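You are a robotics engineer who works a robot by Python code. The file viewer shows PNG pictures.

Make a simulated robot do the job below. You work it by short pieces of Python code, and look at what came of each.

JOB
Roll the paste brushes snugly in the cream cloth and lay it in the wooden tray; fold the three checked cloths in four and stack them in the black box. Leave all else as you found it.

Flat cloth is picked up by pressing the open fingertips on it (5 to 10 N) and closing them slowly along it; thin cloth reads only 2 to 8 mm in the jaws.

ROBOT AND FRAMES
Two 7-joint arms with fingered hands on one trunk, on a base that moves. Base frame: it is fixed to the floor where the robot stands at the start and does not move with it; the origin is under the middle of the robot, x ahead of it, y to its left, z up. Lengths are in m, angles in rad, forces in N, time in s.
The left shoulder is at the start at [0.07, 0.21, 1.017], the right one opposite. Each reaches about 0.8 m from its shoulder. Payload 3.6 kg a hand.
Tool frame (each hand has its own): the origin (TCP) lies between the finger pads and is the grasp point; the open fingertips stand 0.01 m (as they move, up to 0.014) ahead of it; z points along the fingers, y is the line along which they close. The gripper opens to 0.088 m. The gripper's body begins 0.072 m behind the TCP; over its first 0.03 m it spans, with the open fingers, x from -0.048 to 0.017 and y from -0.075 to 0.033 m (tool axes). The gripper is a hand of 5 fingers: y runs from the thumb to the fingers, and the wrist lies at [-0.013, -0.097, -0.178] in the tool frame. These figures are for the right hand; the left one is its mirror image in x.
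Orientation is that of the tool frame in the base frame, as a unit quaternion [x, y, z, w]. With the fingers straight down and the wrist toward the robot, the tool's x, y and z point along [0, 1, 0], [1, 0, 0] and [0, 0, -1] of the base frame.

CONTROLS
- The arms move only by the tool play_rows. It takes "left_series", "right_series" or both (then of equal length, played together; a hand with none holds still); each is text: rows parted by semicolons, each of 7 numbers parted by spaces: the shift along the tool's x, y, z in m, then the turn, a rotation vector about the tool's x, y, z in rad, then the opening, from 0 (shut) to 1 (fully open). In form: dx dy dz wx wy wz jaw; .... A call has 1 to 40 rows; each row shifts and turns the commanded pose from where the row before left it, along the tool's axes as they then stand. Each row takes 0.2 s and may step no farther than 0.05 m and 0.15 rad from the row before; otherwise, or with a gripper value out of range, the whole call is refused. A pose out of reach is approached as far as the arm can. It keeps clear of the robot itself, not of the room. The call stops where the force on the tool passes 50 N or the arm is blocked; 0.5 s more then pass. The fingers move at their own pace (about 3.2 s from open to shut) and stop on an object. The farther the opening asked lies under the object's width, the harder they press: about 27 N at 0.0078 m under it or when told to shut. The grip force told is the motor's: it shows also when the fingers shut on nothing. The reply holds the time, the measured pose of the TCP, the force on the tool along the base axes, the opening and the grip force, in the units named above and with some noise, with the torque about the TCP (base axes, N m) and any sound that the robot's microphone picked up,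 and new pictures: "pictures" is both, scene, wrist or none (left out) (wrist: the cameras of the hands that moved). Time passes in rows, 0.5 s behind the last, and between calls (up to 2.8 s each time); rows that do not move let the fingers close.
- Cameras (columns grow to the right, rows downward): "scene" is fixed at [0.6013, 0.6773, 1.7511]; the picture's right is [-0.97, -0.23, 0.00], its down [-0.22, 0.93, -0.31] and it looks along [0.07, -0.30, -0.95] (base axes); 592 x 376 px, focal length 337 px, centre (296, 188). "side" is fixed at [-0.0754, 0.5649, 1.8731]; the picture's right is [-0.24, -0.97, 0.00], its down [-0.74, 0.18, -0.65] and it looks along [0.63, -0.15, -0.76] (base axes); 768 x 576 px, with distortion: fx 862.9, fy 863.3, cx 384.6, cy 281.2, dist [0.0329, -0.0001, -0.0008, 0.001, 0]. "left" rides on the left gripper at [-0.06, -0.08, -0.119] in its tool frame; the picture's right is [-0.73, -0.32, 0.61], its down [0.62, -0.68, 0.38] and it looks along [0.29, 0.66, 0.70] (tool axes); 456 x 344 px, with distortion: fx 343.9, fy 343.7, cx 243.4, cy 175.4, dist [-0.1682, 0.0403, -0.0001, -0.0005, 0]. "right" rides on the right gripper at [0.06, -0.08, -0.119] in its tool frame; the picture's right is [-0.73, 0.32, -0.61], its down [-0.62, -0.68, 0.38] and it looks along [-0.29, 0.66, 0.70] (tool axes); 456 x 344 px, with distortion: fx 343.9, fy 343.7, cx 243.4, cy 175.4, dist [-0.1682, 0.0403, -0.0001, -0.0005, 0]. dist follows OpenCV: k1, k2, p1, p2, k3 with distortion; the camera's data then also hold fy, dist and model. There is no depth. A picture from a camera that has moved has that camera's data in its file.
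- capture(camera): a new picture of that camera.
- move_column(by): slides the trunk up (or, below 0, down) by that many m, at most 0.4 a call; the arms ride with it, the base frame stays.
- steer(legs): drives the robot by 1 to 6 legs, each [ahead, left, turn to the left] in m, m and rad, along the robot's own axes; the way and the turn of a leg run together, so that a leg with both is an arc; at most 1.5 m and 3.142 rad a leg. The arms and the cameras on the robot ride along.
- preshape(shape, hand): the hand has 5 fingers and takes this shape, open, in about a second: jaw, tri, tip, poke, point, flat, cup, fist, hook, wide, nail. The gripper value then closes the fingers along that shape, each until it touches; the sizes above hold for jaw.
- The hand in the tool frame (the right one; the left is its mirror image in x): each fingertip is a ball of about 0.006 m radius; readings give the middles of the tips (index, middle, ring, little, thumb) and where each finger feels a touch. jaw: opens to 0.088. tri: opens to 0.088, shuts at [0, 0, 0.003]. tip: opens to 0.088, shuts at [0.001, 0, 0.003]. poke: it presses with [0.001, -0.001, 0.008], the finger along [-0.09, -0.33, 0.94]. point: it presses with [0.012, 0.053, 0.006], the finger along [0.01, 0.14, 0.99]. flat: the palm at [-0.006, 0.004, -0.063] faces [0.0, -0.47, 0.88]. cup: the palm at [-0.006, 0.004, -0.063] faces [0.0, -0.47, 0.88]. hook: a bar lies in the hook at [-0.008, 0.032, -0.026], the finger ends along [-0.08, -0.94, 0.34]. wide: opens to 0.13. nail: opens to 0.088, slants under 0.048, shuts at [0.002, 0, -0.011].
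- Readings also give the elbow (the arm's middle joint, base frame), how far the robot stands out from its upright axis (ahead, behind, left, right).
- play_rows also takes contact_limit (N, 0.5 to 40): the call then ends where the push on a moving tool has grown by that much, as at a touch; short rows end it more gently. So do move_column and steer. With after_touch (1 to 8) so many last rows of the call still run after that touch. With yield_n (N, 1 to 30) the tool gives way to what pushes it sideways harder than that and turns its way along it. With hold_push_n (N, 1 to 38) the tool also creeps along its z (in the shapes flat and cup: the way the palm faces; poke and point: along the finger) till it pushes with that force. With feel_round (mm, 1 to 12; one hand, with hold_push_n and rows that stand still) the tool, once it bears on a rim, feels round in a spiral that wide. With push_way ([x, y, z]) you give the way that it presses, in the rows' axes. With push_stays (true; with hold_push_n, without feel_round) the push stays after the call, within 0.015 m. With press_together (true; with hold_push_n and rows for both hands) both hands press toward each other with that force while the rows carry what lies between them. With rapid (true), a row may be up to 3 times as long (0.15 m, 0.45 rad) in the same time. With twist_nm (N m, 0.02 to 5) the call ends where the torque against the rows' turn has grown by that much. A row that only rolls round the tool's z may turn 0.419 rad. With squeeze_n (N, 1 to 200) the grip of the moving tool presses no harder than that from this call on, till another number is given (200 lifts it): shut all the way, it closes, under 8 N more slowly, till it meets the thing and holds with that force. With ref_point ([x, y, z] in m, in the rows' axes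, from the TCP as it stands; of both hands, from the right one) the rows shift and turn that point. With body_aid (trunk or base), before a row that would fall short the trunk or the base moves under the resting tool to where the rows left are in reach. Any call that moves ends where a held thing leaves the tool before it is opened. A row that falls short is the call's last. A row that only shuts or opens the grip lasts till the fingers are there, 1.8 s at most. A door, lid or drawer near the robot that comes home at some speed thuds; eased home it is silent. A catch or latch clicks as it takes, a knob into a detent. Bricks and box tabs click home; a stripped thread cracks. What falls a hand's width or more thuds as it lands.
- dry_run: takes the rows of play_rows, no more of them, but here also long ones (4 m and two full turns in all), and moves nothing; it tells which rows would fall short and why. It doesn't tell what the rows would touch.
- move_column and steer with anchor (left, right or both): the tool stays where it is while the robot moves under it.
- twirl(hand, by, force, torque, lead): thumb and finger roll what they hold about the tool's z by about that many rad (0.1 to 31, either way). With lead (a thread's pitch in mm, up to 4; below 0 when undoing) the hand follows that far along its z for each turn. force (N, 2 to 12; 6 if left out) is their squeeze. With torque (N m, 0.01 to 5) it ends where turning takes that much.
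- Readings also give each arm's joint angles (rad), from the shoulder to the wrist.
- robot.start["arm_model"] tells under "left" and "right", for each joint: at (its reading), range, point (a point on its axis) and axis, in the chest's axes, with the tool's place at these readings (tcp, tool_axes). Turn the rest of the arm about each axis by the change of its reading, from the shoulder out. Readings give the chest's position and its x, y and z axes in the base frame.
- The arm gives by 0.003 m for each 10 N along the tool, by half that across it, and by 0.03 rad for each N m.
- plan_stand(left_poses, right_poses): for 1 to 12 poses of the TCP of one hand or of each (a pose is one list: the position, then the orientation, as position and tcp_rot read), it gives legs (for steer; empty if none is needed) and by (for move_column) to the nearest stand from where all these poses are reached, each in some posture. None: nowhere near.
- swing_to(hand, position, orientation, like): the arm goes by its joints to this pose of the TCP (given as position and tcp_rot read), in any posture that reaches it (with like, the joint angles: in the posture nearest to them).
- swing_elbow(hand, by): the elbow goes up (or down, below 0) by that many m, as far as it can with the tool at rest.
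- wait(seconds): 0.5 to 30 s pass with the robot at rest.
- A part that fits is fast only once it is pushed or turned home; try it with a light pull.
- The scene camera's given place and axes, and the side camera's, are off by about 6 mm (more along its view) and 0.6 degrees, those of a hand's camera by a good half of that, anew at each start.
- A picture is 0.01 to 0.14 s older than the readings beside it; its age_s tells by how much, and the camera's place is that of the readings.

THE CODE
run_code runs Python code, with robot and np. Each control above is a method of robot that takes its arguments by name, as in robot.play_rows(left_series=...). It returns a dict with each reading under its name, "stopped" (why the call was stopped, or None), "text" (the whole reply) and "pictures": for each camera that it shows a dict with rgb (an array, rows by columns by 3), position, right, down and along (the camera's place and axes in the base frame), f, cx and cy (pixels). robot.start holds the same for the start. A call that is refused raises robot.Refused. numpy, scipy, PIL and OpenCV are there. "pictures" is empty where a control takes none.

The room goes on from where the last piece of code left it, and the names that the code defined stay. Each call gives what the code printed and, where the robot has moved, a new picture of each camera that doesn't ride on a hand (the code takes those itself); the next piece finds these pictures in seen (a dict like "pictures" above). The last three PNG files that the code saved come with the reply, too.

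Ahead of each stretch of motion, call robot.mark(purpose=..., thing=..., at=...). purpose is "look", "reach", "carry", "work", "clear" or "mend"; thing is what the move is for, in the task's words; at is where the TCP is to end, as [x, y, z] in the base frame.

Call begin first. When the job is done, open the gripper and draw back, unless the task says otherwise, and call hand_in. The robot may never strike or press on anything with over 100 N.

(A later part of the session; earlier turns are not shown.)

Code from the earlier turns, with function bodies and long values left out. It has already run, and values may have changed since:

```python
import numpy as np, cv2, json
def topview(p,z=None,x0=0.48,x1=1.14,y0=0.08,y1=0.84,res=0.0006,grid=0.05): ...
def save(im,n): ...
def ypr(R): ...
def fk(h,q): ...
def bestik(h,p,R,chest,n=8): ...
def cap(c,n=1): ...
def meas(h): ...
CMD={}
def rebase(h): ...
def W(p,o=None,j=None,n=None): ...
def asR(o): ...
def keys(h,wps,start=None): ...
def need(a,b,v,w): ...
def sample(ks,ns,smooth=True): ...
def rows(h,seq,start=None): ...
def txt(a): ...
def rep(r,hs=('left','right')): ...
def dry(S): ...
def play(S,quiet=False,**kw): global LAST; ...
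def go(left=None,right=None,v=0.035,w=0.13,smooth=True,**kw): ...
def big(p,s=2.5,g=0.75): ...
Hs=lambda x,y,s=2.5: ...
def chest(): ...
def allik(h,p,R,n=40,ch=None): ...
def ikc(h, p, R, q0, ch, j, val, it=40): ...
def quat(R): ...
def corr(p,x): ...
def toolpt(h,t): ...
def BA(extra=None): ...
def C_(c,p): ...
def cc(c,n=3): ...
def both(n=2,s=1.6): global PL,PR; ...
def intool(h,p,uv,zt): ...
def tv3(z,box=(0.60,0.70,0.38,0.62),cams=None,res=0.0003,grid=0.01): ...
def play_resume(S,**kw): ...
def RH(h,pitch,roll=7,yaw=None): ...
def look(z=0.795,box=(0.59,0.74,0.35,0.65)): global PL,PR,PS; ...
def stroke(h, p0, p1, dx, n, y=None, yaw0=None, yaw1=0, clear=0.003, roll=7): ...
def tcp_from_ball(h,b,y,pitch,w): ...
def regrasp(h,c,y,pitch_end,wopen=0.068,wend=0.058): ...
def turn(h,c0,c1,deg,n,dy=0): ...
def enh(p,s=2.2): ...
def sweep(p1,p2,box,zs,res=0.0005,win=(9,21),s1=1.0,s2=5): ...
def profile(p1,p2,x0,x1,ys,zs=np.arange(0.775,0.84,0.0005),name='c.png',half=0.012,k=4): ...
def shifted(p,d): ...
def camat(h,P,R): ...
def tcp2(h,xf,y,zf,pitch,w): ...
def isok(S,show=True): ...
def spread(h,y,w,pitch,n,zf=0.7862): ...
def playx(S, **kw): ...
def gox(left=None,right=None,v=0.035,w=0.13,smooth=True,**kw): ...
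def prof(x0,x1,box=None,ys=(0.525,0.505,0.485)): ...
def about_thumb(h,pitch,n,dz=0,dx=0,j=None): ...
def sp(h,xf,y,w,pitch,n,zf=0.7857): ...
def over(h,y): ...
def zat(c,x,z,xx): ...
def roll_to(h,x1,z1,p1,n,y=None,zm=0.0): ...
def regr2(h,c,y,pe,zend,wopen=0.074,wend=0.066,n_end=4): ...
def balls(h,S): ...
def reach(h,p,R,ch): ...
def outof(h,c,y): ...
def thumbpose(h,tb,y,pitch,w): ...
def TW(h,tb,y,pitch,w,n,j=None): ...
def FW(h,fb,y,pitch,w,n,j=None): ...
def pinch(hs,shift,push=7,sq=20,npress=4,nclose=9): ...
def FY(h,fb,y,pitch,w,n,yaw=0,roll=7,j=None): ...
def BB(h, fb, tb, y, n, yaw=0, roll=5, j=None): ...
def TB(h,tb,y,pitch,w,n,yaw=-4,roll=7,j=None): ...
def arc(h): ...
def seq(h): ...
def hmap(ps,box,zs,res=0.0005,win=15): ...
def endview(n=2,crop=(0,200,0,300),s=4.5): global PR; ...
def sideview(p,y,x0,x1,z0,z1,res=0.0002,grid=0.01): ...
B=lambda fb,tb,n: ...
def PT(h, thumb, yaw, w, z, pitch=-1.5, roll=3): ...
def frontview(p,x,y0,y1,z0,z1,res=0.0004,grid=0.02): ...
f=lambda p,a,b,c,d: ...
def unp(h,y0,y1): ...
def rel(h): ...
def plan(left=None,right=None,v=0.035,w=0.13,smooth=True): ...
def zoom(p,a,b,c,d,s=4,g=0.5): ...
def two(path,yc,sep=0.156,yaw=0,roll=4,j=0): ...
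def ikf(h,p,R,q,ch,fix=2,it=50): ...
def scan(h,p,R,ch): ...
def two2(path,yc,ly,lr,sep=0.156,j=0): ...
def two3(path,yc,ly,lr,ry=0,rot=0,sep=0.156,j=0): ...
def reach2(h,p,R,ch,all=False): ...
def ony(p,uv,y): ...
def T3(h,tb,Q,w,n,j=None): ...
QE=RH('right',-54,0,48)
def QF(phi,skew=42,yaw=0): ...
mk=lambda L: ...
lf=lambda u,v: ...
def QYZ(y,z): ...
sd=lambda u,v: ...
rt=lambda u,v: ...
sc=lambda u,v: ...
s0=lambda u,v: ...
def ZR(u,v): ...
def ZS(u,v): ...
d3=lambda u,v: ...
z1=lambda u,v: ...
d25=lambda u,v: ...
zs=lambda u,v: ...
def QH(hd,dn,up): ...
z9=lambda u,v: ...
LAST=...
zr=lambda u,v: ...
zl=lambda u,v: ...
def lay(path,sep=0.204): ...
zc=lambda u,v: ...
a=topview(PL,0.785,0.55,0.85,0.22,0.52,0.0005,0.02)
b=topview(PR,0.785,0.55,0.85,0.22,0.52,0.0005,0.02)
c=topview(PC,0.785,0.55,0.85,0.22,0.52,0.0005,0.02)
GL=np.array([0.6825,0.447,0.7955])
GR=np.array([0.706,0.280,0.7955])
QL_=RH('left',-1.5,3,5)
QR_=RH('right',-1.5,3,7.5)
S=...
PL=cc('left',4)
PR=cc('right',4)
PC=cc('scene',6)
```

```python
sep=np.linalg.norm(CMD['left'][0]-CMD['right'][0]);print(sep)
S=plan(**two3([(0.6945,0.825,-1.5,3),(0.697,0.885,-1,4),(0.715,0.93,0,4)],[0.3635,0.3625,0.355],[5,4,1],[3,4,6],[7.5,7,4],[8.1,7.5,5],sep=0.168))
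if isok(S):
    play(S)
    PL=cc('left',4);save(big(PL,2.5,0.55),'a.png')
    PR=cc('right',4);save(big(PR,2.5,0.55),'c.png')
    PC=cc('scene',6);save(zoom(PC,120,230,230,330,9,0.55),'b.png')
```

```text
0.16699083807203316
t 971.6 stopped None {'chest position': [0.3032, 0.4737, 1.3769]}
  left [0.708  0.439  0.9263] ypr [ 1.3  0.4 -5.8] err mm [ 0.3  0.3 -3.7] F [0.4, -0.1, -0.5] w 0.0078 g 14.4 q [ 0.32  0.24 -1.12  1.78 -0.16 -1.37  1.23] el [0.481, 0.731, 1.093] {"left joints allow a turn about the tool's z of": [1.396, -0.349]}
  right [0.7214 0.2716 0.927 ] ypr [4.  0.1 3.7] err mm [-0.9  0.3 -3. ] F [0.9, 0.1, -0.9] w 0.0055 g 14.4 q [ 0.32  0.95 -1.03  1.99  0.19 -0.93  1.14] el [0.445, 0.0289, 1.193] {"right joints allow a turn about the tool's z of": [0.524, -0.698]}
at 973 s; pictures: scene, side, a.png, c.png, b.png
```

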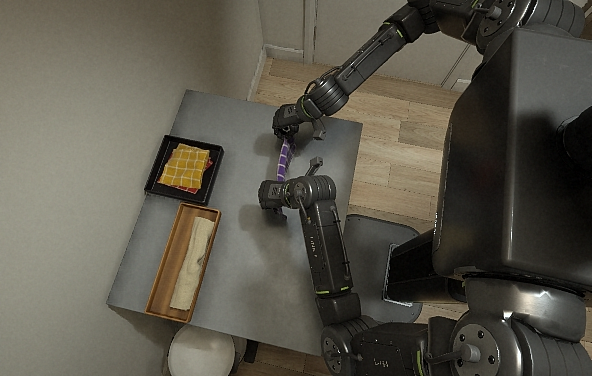

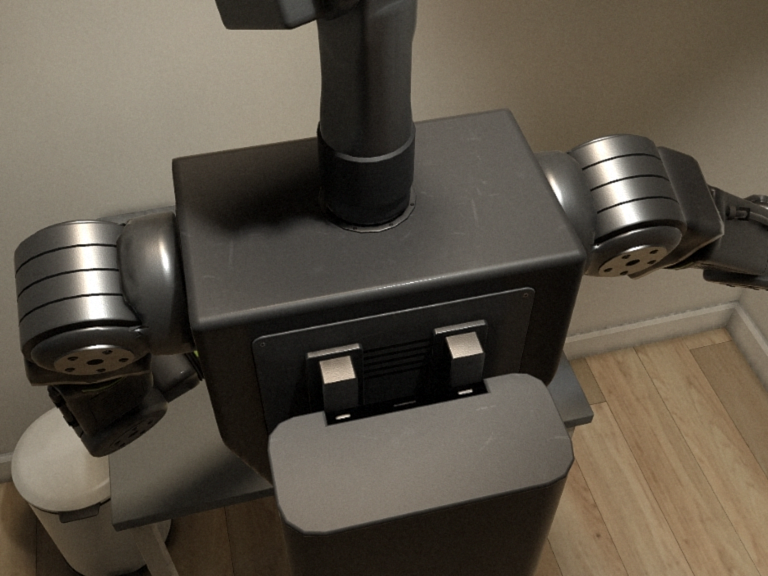

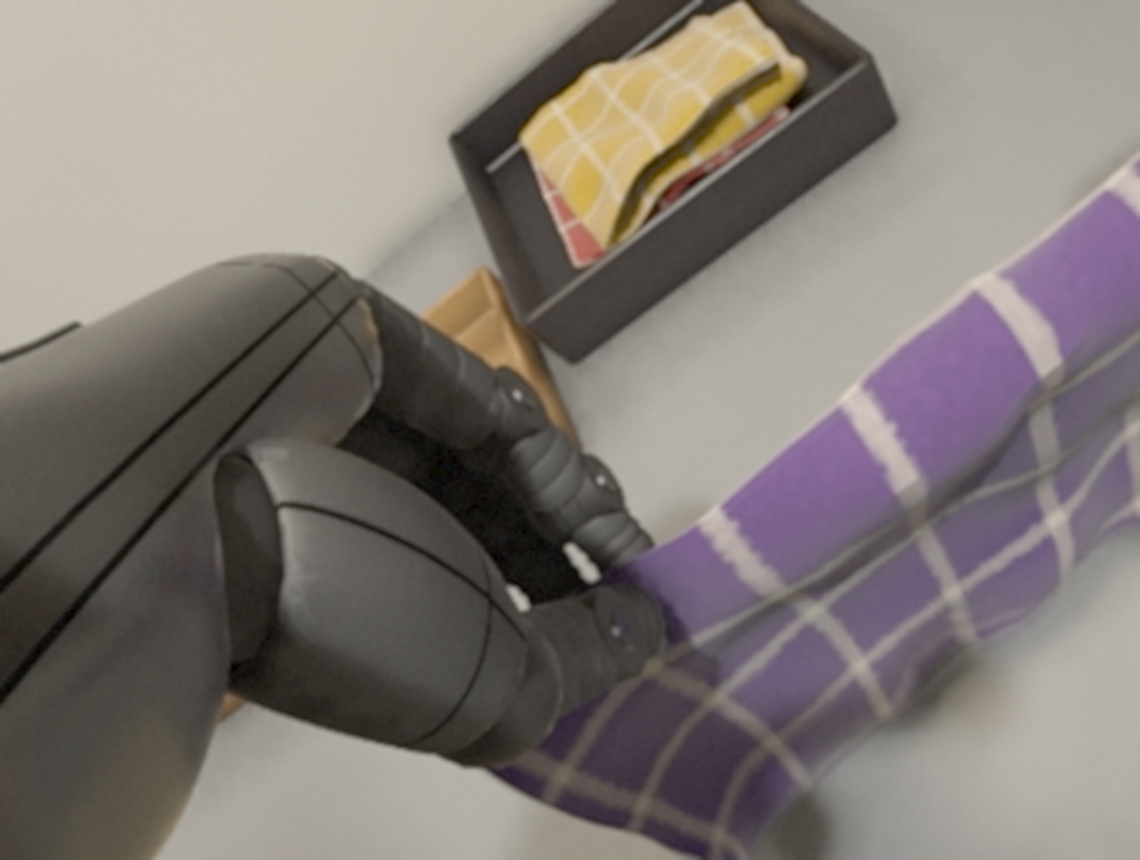

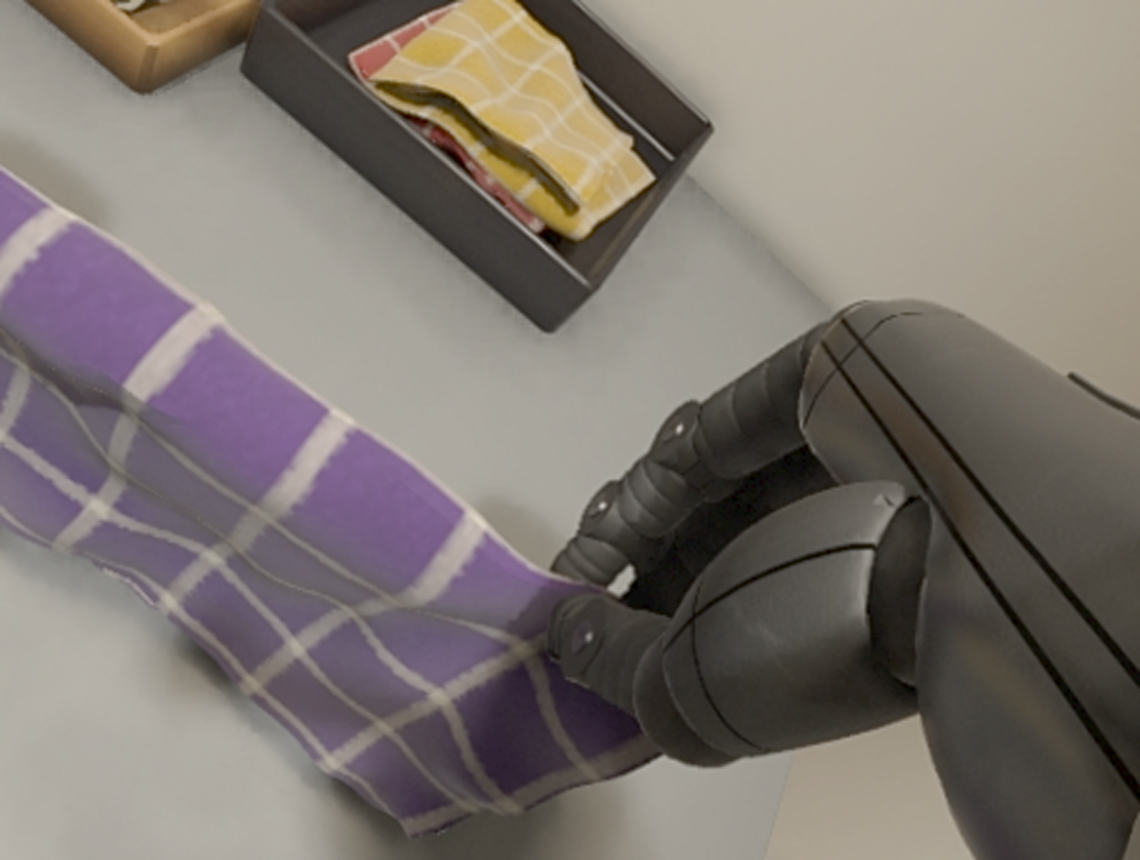

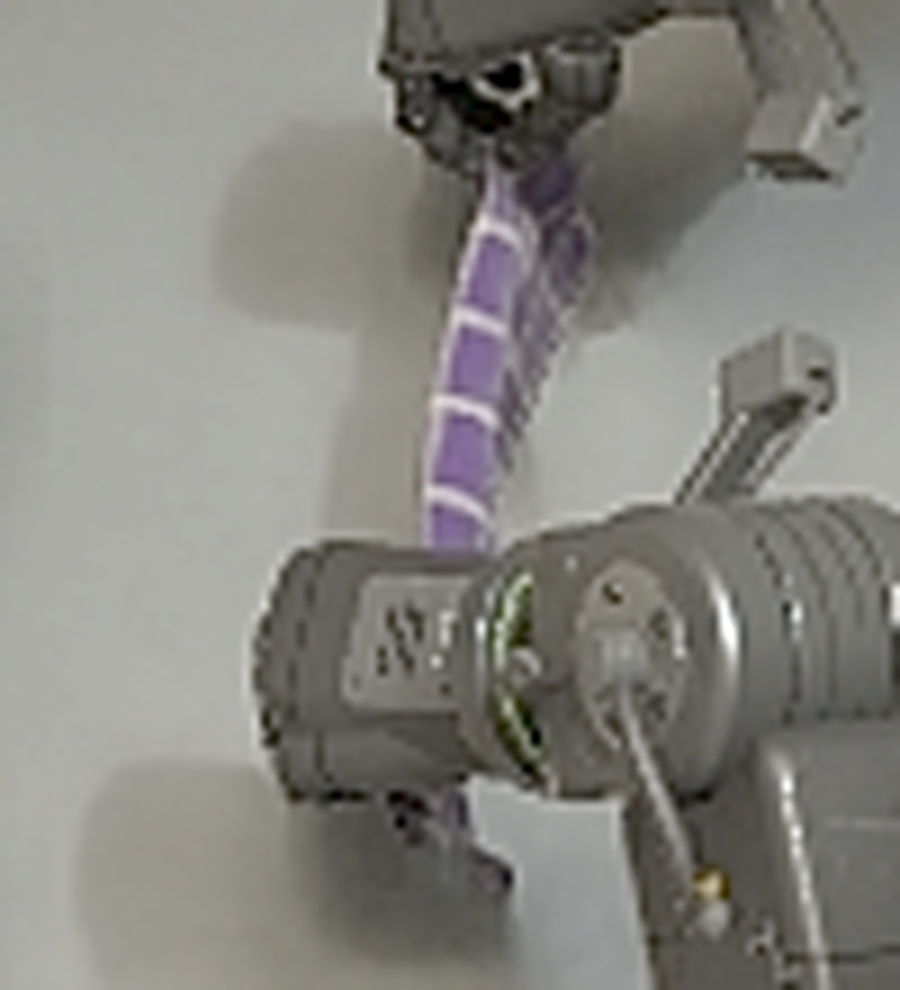

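```python
rebase('left');rebase('right')
robot.mark(purpose='carry',thing='purple checked cloth',at=[0.747,0.19,0.801])
SEP=0.173
S=plan(**two3([(0.83,0.93,0,6)],[0.32],-7,9,-3,-2,sep=SEP))
if isok(S):
    r=play(S)
    if not r['stopped']:
        r=robot.move_column(by=-0.075,anchor='both');LAST=r;rebase('left');rebase('right');rep(r)
        PL=cc('left',4);save(big(PL,2.5,0.55),'a.png')
        PR=cc('right',4);save(big(PR,2.5,0.55),'c.png')
        PC=cc('scene',6);save(zoom(PC,100,210,190,290,9,0.55),'b.png')
```

```text
t 974.8 stopped None {'chest position': [0.3042, 0.4736, 1.3769]}
  left [0.8336 0.4064 0.9301] ypr [-7.1  0.  -8.9] err mm [ 0.6 -0.   0.1] F [-0.1, -0.5, -0.7] w 0.0078 g 14.2 q [ 0.6   0.09 -1.04  1.31  0.12 -1.04  0.99] el [0.557, 0.686, 1.131] {"left joints allow a turn about the tool's z of": [1.571, -0.698]}
  right [0.8274 0.2334 0.9302] ypr [-3.1 -0.   4.4] err mm [ 0.4 -0.2  0.2] F [0.9, 0.0, -0.4] w 0.0055 g 13.5 q [ 0.52  0.83 -0.99  1.65  0.4  -0.86  0.99] el [0.494, 0.055, 1.189] {"right joints allow a turn about the tool's z of": [0.698, -0.524]}
t 976.6 stopped None {'chest position': [0.3044, 0.4735, 1.3037]}
  left [0.8334 0.4064 0.9302] ypr [-7.1  0.  -8.9] err mm [0. 0. 0.] F [-0.4, -0.6, -0.1] w 0.0078 g 13.6 q [ 0.67  0.13 -1.02  1.52  0.2  -1.25  0.98] el [0.574, 0.699, 1.072] {}
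  right [0.8273 0.2334 0.93  ] ypr [-3.1 -0.   4.4] err mm [0. 0. 0.] F [1.0, 0.2, -0.3] w 0.0055 g 14.0 q [ 0.61  0.93 -0.97  1.84  0.52 -1.02  1.  ] el [0.499, 0.033, 1.147] {}
at 977 s; pictures: scene, side, a.png, c.png, b.png
```

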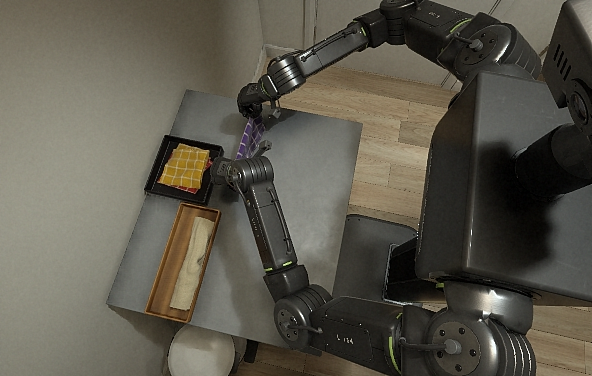

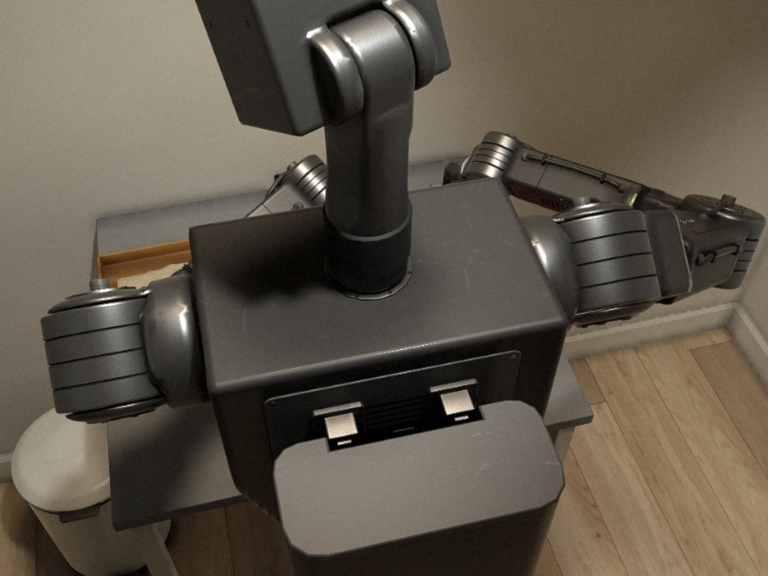

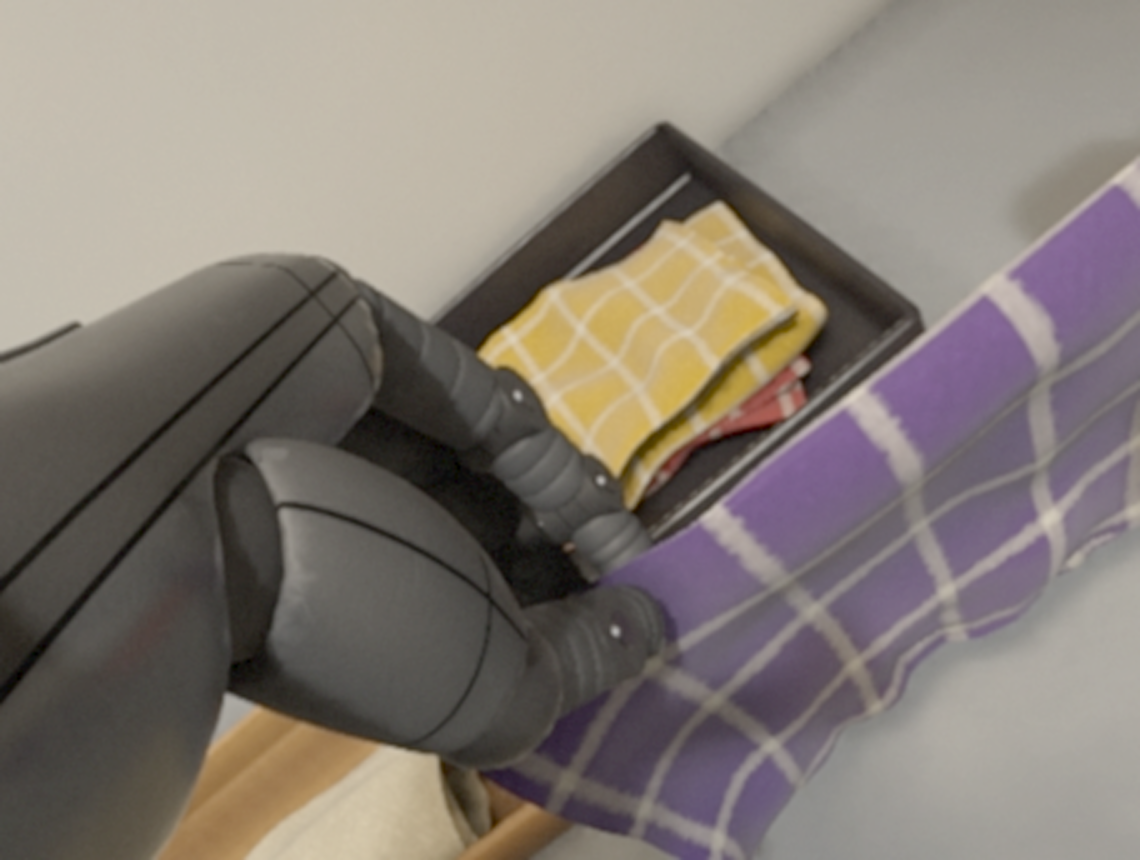

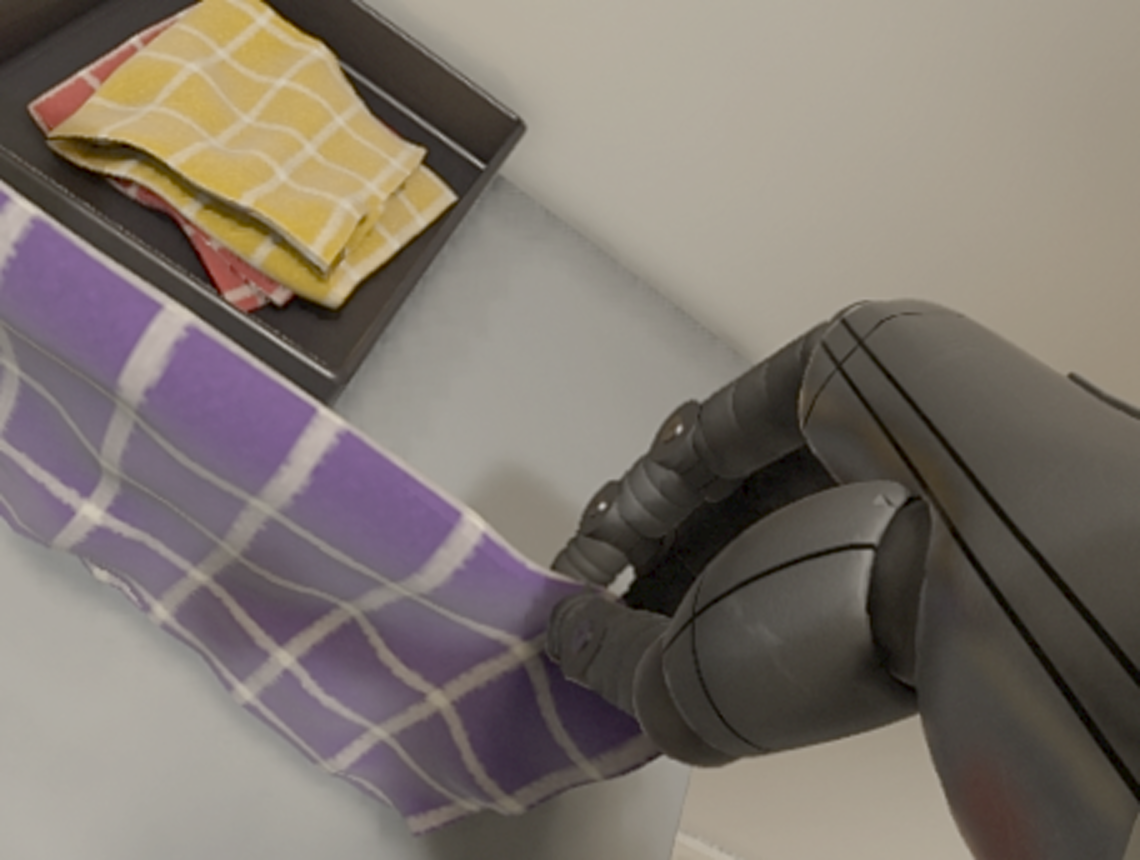

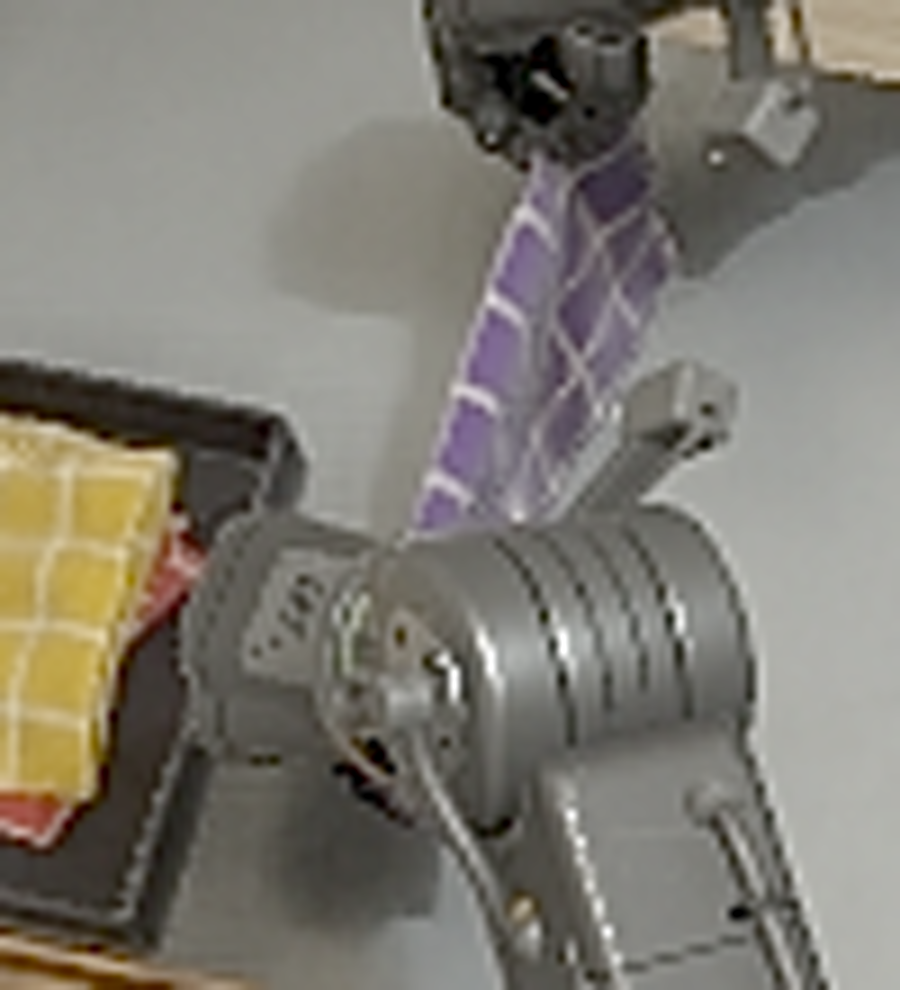

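```python
path=[(0.872,0.925,0,5),(0.880,0.906,0,2),(0.864,0.888,-7,2),(0.834,0.870,-13,2),(0.784,0.828,-24,4),(0.747,0.801,-31,4)]
S=plan(**two3(path,[0.215,0.192,0.191,0.191,0.192,0.193],[-8,-9,-10,-11,-12,-13],[10,11,12,13,14,14],-4,-4,SEP))
print(len(S['left']))
if isok(S):
    S1={h:s[:11] for h,s in S.items()};S2={h:s[11:] for h,s in S.items()}
    r=play(S1)
    PL=cc('left',4);save(big(PL,2.5,0.55),'a.png')
    PR=cc('right',4);save(big(PR,2.5,0.55),'c.png')
    PC=cc('scene',6);save(zoom(PC,80,190,200,300,9,0.55),'b.png')
```

```text
19
t 980.4 stopped None {'chest position': [0.304, 0.4726, 1.302]}
  left [0.8397 0.2776 0.8708] ypr [-11.  -13.1 -13. ] err mm [-0.3  0.3  0.8] F [1.1, -0.6, -1.0] w 0.0078 g 13.9 q [ 0.87 -0.15 -1.54  0.98  0.01 -0.8   1.55] el [0.599, 0.608, 1.109] {"left joints allow a turn about the tool's z of": [1.396, -0.349]}
  right [0.8286 0.104  0.8707] ypr [ -3.9 -12.6   3.6] err mm [ 0.6 -0.7  0.7] F [1.1, -0.3, 0.8] w 0.0055 g 14.3 q [ 0.29  1.04 -0.77  1.6   0.29 -0.48  1.01] el [0.437, 0.009, 1.143] {"right joints allow a turn about the tool's z of": [1.92, -0.349]}
at 980 s; pictures: scene, side, a.png, c.png, b.png
```

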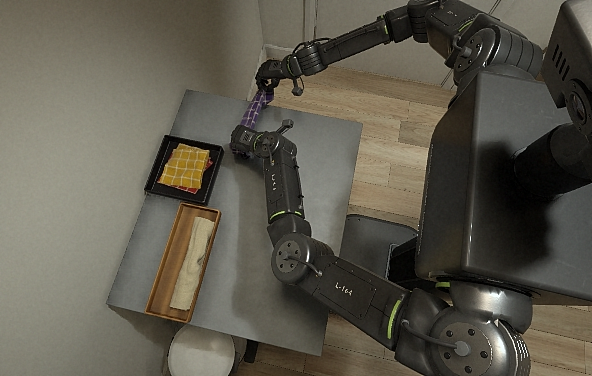

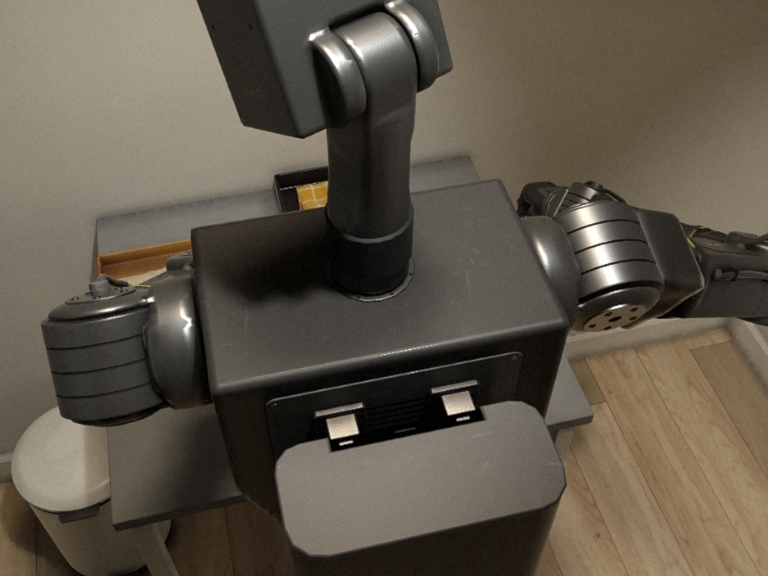

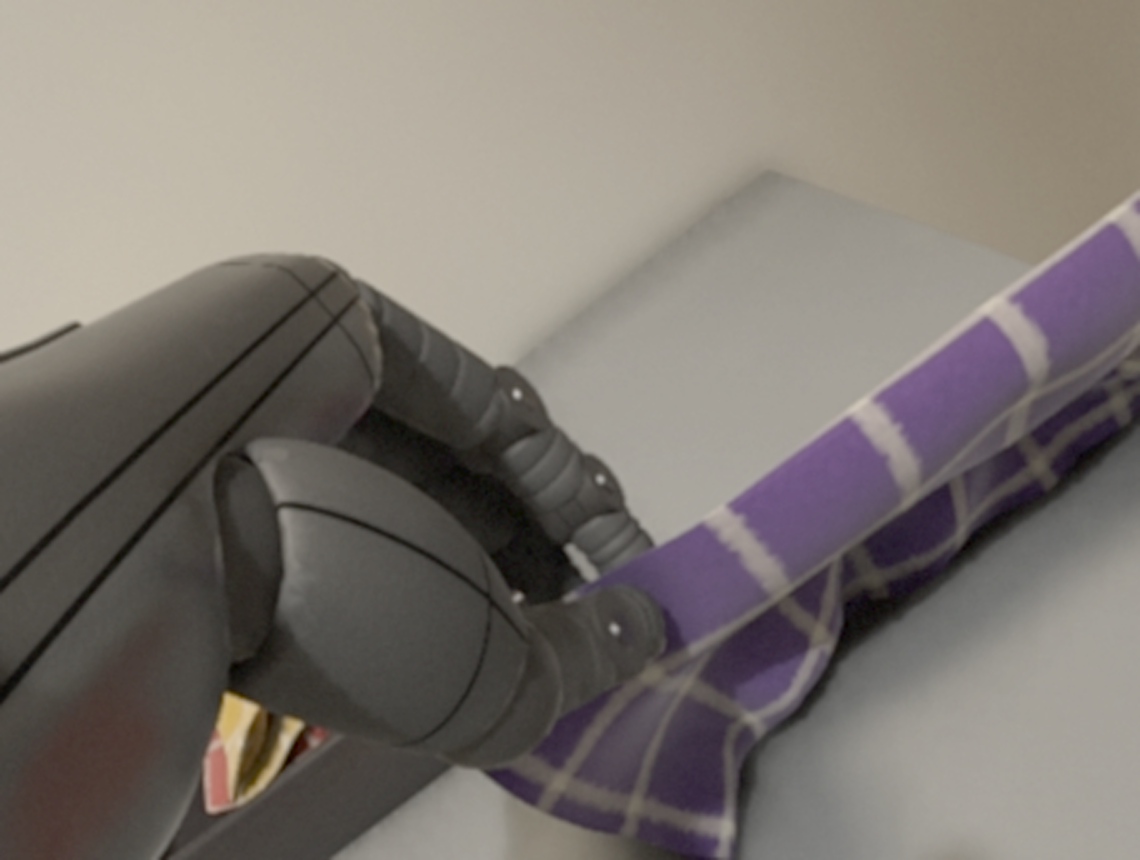

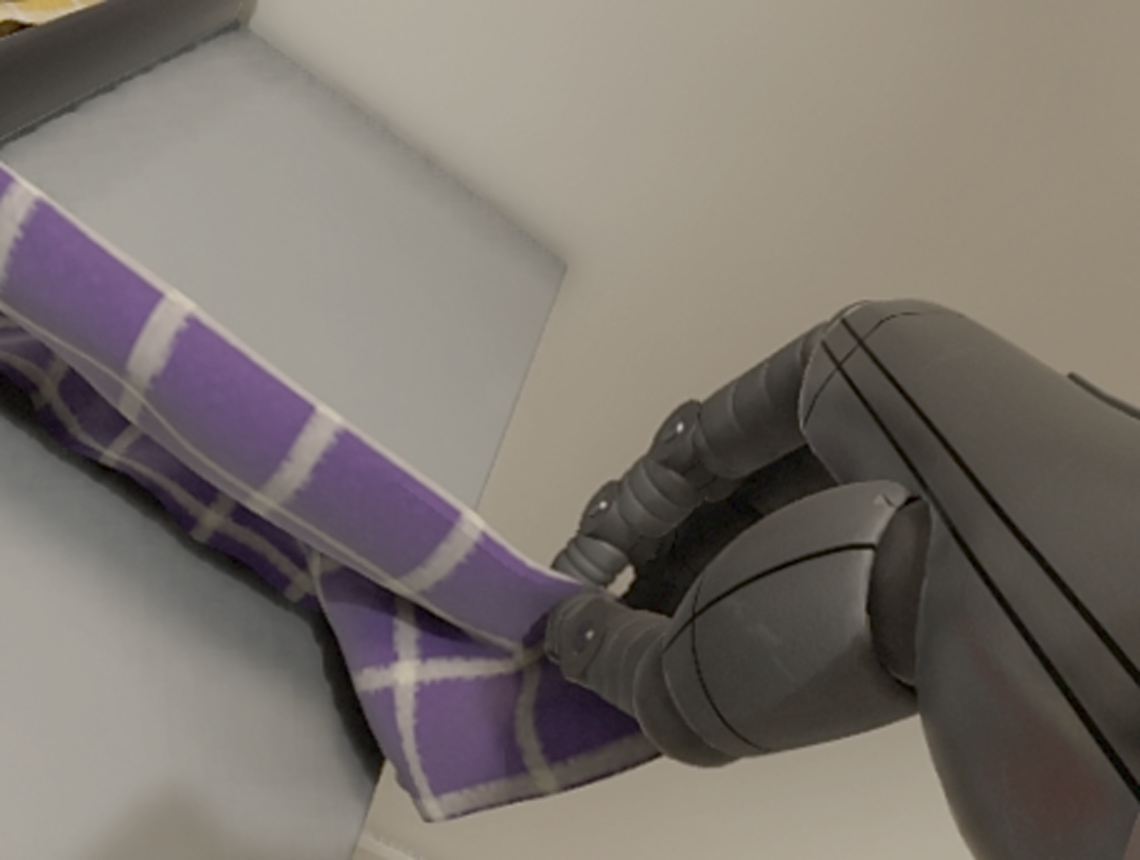

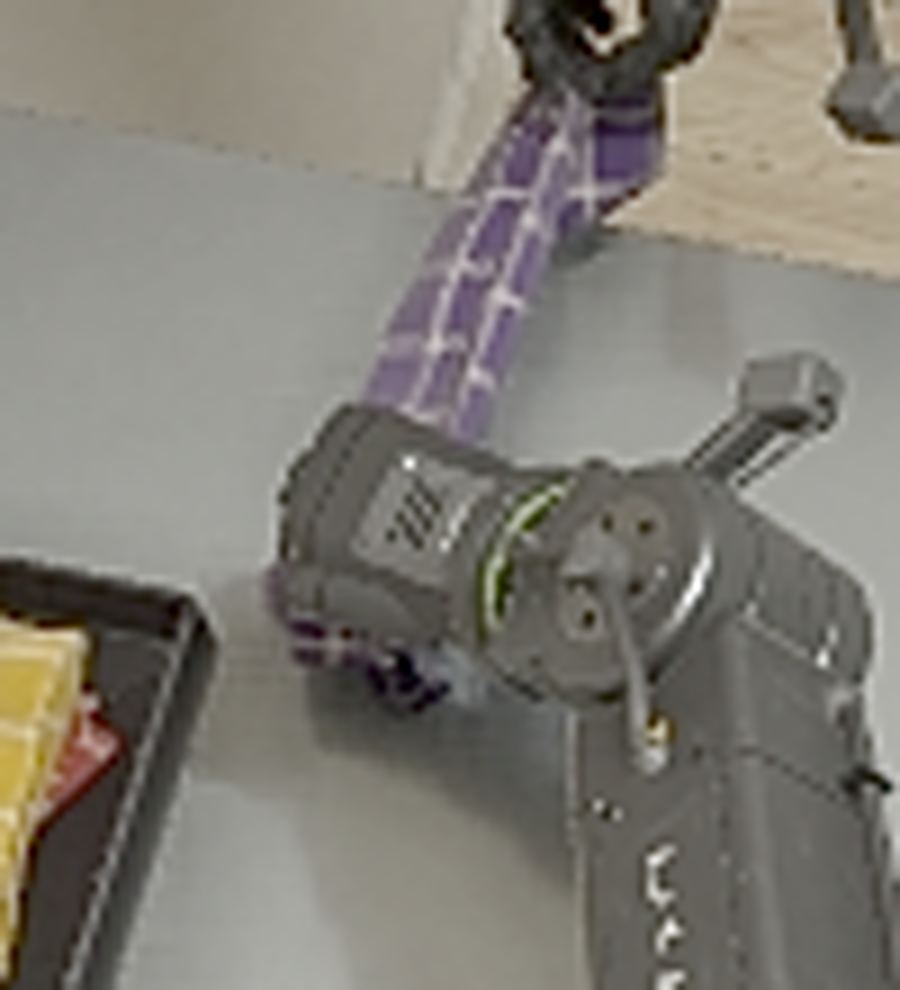

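```python
print(QE.round(2),ypr(QE))
for xe in (0.86,0.84,0.82,0.80):
  for pe in (0,8,16):
    path=[(xe-0.05,0.905,-9,3),(xe-0.105,0.912,-6,4),(xe-0.105,0.888,-5,2),(xe-0.082,0.868,-3,2),(xe-0.04,0.83,pe/2,4),(xe,0.80,pe,4)]
    S=plan(**two3(path,0.192,[-11,-11,-11,-11,-11,-11],[13,13,13,14,16,18],-3,-3,SEP))
    r=robot.dry_run(**{h+'_series':txt(rows(h,s)) for h,s in S.items()})
    print(xe,pe,r['text'].split('\n')[0][:200])
```

```text
[[-0.74  0.39  0.54]
 [ 0.67  0.44  0.6 ]
 [ 0.    0.81 -0.59]] [ 48. -54.  -0.]
0.86 0 left hand would fall short: row 17, 18, 19 (row 17: the arm would meet the robot's body; short by 0.008 m and 0.0 rad; the last pose is in reach with the trunk moved by -0.15 m; with body_aid the robo
0.86 8 left hand would fall short: row 16, 17, 18, 19 (row 16: the arm would meet the robot's body; short by 0.003 m and 0.0 rad; the last pose is in reach with the trunk moved by -0.2 m; with body_aid the r
0.86 16 left hand would fall short: row 16, 17, 18, 19 (row 16: the arm would meet the robot's body; short by 0.011 m and 0.035 rad; the last pose is in reach with the trunk moved by -0.15 m; with body_aid th
0.84 0 left hand would fall short: row 18, 19 (row 18: the arm would meet the robot's body; short by 0.006 m and 0.0 rad; the last pose is in reach with the trunk moved by -0.1 m; with body_aid the robot loo
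0.84 8 left hand would fall short: row 18, 19 (row 18: the arm would meet the robot's body; short by 0.012 m and 0.017 rad; the last pose is in reach with the trunk moved by -0.15 m; with body_aid the robot 
0.84 16 left hand would fall short: row 17, 18, 19 (row 17: the arm would meet the robot's body; short by 0.013 m and 0.035 rad; the last pose is in reach with the trunk moved by -0.1 m; with body_aid the rob
0.82 0 every row is in reach
0.82 8 left hand would fall short: row 19 (row 19: the arm would meet the robot's body; short by 0.012 m and 0.017 rad; the last pose is in reach with the trunk moved by -0.1 m; with body_aid the robot looks
0.82 16 left hand would fall short: row 18, 19 (row 18: the arm is stretched; short by 0.012 m and 0.035 rad; the last pose is in reach with the trunk moved by -0.15 m; with body_aid the robot looks for a pla
0.8 0 every row is in reach
0.8 8 every row is in reach
0.8 16 left hand would fall short: row 18, 19 (row 18: the arm would meet the robot's body; short by 0.003 m and 0.017 rad; the last pose is in reach with the trunk moved by -0.15 m; with body_aid the robot
at 980 s; pictures: scene, side
```

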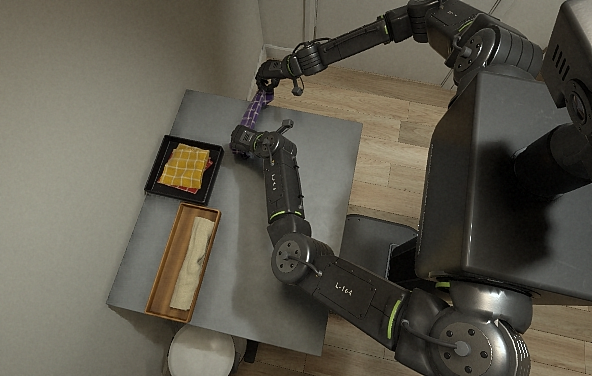

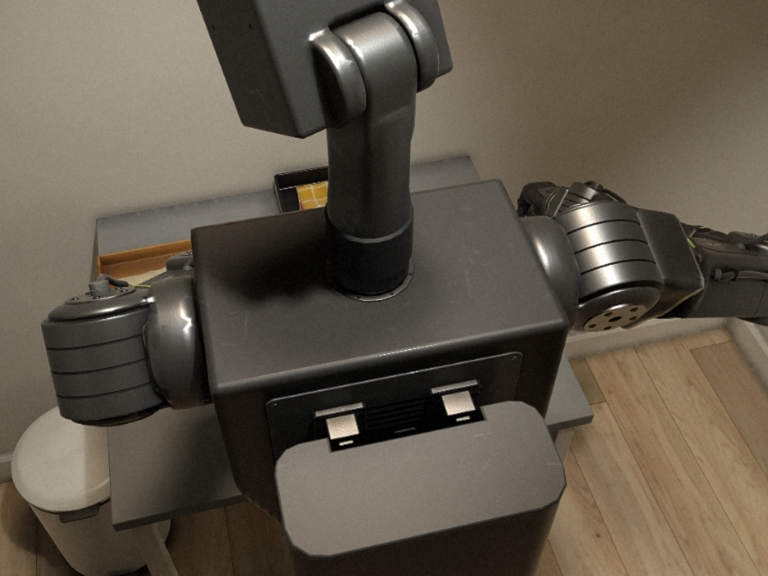

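```python
qL=np.array(LAST['left_joint angles']);qR=np.array(LAST['right_joint angles'])
for cz in (1.30,1.22,1.157):
    ch=np.array([0.304,0.4726,cz]);print('chest',cz)
    for x,z,p,ro in [(0.745,0.912,-15,13),(0.745,0.888,-12,13),(0.768,0.868,-9,13),(0.81,0.83,-2,14),(0.85,0.80,4,16),(0.875,0.805,4,16)]:
        q,e,m,el=ikf('left',(x+0.004,0.278,z),RH('left',p,ro,-11),qL,ch)
        q2,e2,m2,el2=ikf('right',(x-0.004,0.105,z),RH('right',p,4,-3),qR,ch)
        print(x,z,p,q.round(2),round(e,3),round(m,2),el.round(2),'|',q2.round(2),round(m2,2))
```

```text
chest 1.3
0.745 0.912 -15 [ 0.77 -0.03 -1.54  1.48 -0.12 -1.17  1.57] 0.0 0.24 [0.58 0.64 1.08] | [ 0.03  1.39 -0.77  1.99 -0.17 -0.52  1.66] 0.53
0.745 0.888 -12 [ 0.75 -0.04 -1.54  1.4  -0.08 -1.12  1.56] 0.0 0.3 [0.58 0.64 1.08] | [ 0.04  1.32 -0.77  1.92 -0.05 -0.5   1.51] 0.6
0.768 0.868 -9 [ 0.78 -0.08 -1.54  1.25  0.01 -1.01  1.54] 0.0 0.32 [0.59 0.63 1.09] | [ 0.13  1.21 -0.77  1.79  0.2  -0.49  1.21] 0.72
0.81 0.83 -2 [ 0.84 -0.21 -1.54  0.84  0.27 -0.75  1.4 ] 0.0 0.19 [0.59 0.59 1.11] | [ 0.3   0.99 -0.77  1.5   0.61 -0.56  0.7 ] 0.86
0.85 0.8 4 [ 0.89 -0.38 -1.54  0.38  0.54 -0.49  1.18] 0.029 0.03 [0.57 0.5  1.14] | [ 0.46  0.78 -0.77  1.16  0.83 -0.63  0.34] 0.78
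0.875 0.805 4 [ 0.93 -0.36 -1.54  0.38  0.51 -0.48  1.23] 0.052 0.04 [0.58 0.51 1.15] | [ 0.54  0.72 -0.77  1.05  0.88 -0.65  0.25] 0.76
chest 1.22
0.745 0.912 -15 [ 0.95 -0.01 -1.54  1.67  0.07 -1.35  1.57] 0.0 0.06 [0.62 0.65 1.04] | [ 0.13  1.61 -0.77  2.18  0.04 -0.56  1.64] 0.34
0.745 0.888 -12 [ 0.92 -0.02 -1.54  1.61  0.09 -1.3   1.56] 0.0 0.11 [0.62 0.65 1.04] | [ 0.13  1.54 -0.77  2.12  0.15 -0.56  1.5 ] 0.4
0.768 0.868 -9 [ 0.94 -0.04 -1.54  1.48  0.17 -1.2   1.53] 0.0 0.21 [0.62 0.64 1.04] | [ 0.21  1.4  -0.77  2.    0.38 -0.58  1.21] 0.52
0.81 0.83 -2 [ 0.98 -0.1  -1.54  1.16  0.39 -0.98  1.42] 0.0 0.3 [0.62 0.62 1.05] | [ 0.36  1.16 -0.77  1.73  0.7  -0.7   0.77] 0.72
0.85 0.8 4 [ 1.02 -0.25 -1.54  0.73  0.69 -0.75  1.17] 0.0 0.15 [0.62 0.58 1.07] | [ 0.5   0.95 -0.77  1.44  0.85 -0.8   0.48] 0.61
0.875 0.805 4 [ 1.06 -0.36 -1.54  0.46  0.86 -0.65  0.97] 0.0 0.04 [0.61 0.55 1.09] | [ 0.58  0.88 -0.77  1.33  0.88 -0.83  0.4 ] 0.59
chest 1.157
0.745 0.912 -15 [ 1.14 -0.02 -1.54  1.76  0.25 -1.45  1.61] 0.0 -0.04 [0.65 0.65 1.03] | [ 0.27  1.77 -0.77  2.28  0.29 -0.55  1.54] 0.24
0.745 0.888 -12 [ 1.1  -0.02 -1.54  1.72  0.26 -1.41  1.6 ] 0.0 0.0 [0.65 0.65 1.02] | [ 0.25  1.7  -0.77  2.23  0.37 -0.57  1.43] 0.28
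0.768 0.868 -9 [ 1.1  -0.02 -1.54  1.6   0.33 -1.31  1.56] 0.0 0.1 [0.65 0.64 1.02] | [ 0.33  1.54 -0.77  2.12  0.57 -0.64  1.15] 0.4
0.81 0.83 -2 [ 1.12 -0.07 -1.54  1.32  0.5  -1.1   1.45] 0.0 0.31 [0.65 0.63 1.03] | [ 0.46  1.27 -0.77  1.86  0.82 -0.79  0.77] 0.62
0.85 0.8 4 [ 1.13 -0.16 -1.54  0.97  0.73 -0.91  1.25] 0.0 0.24 [0.64 0.6  1.03] | [ 0.57  1.05 -0.77  1.59  0.92 -0.92  0.53] 0.49
0.875 0.805 4 [ 1.17 -0.22 -1.54  0.81  0.84 -0.84  1.13] 0.0 0.19 [0.64 0.59 1.04] | [ 0.65  0.98 -0.77  1.48  0.93 -0.95  0.46] 0.46
at 980 s; pictures: none, as the robot has not moved
```

```python
robot.mark(purpose='mend',thing='purple checked cloth (lay the strip the other way)',at=[0.84,0.19,0.80])
path=[(0.805,0.902,-13,3),(0.742,0.911,-15,4),(0.733,0.889,-13,2),(0.758,0.866,-9,3)]
S=plan(**two3(path,0.192,-11,13,-3,-3,SEP))
if isok(S):
    r=play(S)
    PL=cc('left',4);save(big(PL,2.5,0.55),'a.png')
    PR=cc('right',4);save(big(PR,2.5,0.55),'c.png')
    PC=cc('scene',6);save(zoom(PC,80,190,225,325,9,0.55),'b.png')
```

```text
t 983.4 stopped None {'chest position': [0.3032, 0.4726, 1.3027]}
  left [0.7613 0.2784 0.8679] ypr [-10.8  -8.9 -13.3] err mm [-1.2  0.   1.9] F [0.2, -0.1, -0.9] w 0.0078 g 13.9 q [ 0.78 -0.07 -1.57  1.28  0.   -1.03  1.58] el [0.586, 0.634, 1.088] {"left joints allow a turn about the tool's z of": [1.92, -0.524]}
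  right [0.7533 0.1053 0.8663] ypr [-2.7 -8.8  3.8] err mm [-0.2 -0.3  0.3] F [0.4, -0.2, 0.0] w 0.0055 g 14.2 q [ 0.06  1.2  -0.71  1.81  0.18 -0.49  1.2 ] el [0.398, -0.015, 1.176] {"right joints allow a turn about the tool's z of": [1.047, -0.349]}
at 983 s; pictures: scene, side, a.png, c.png, b.png
```

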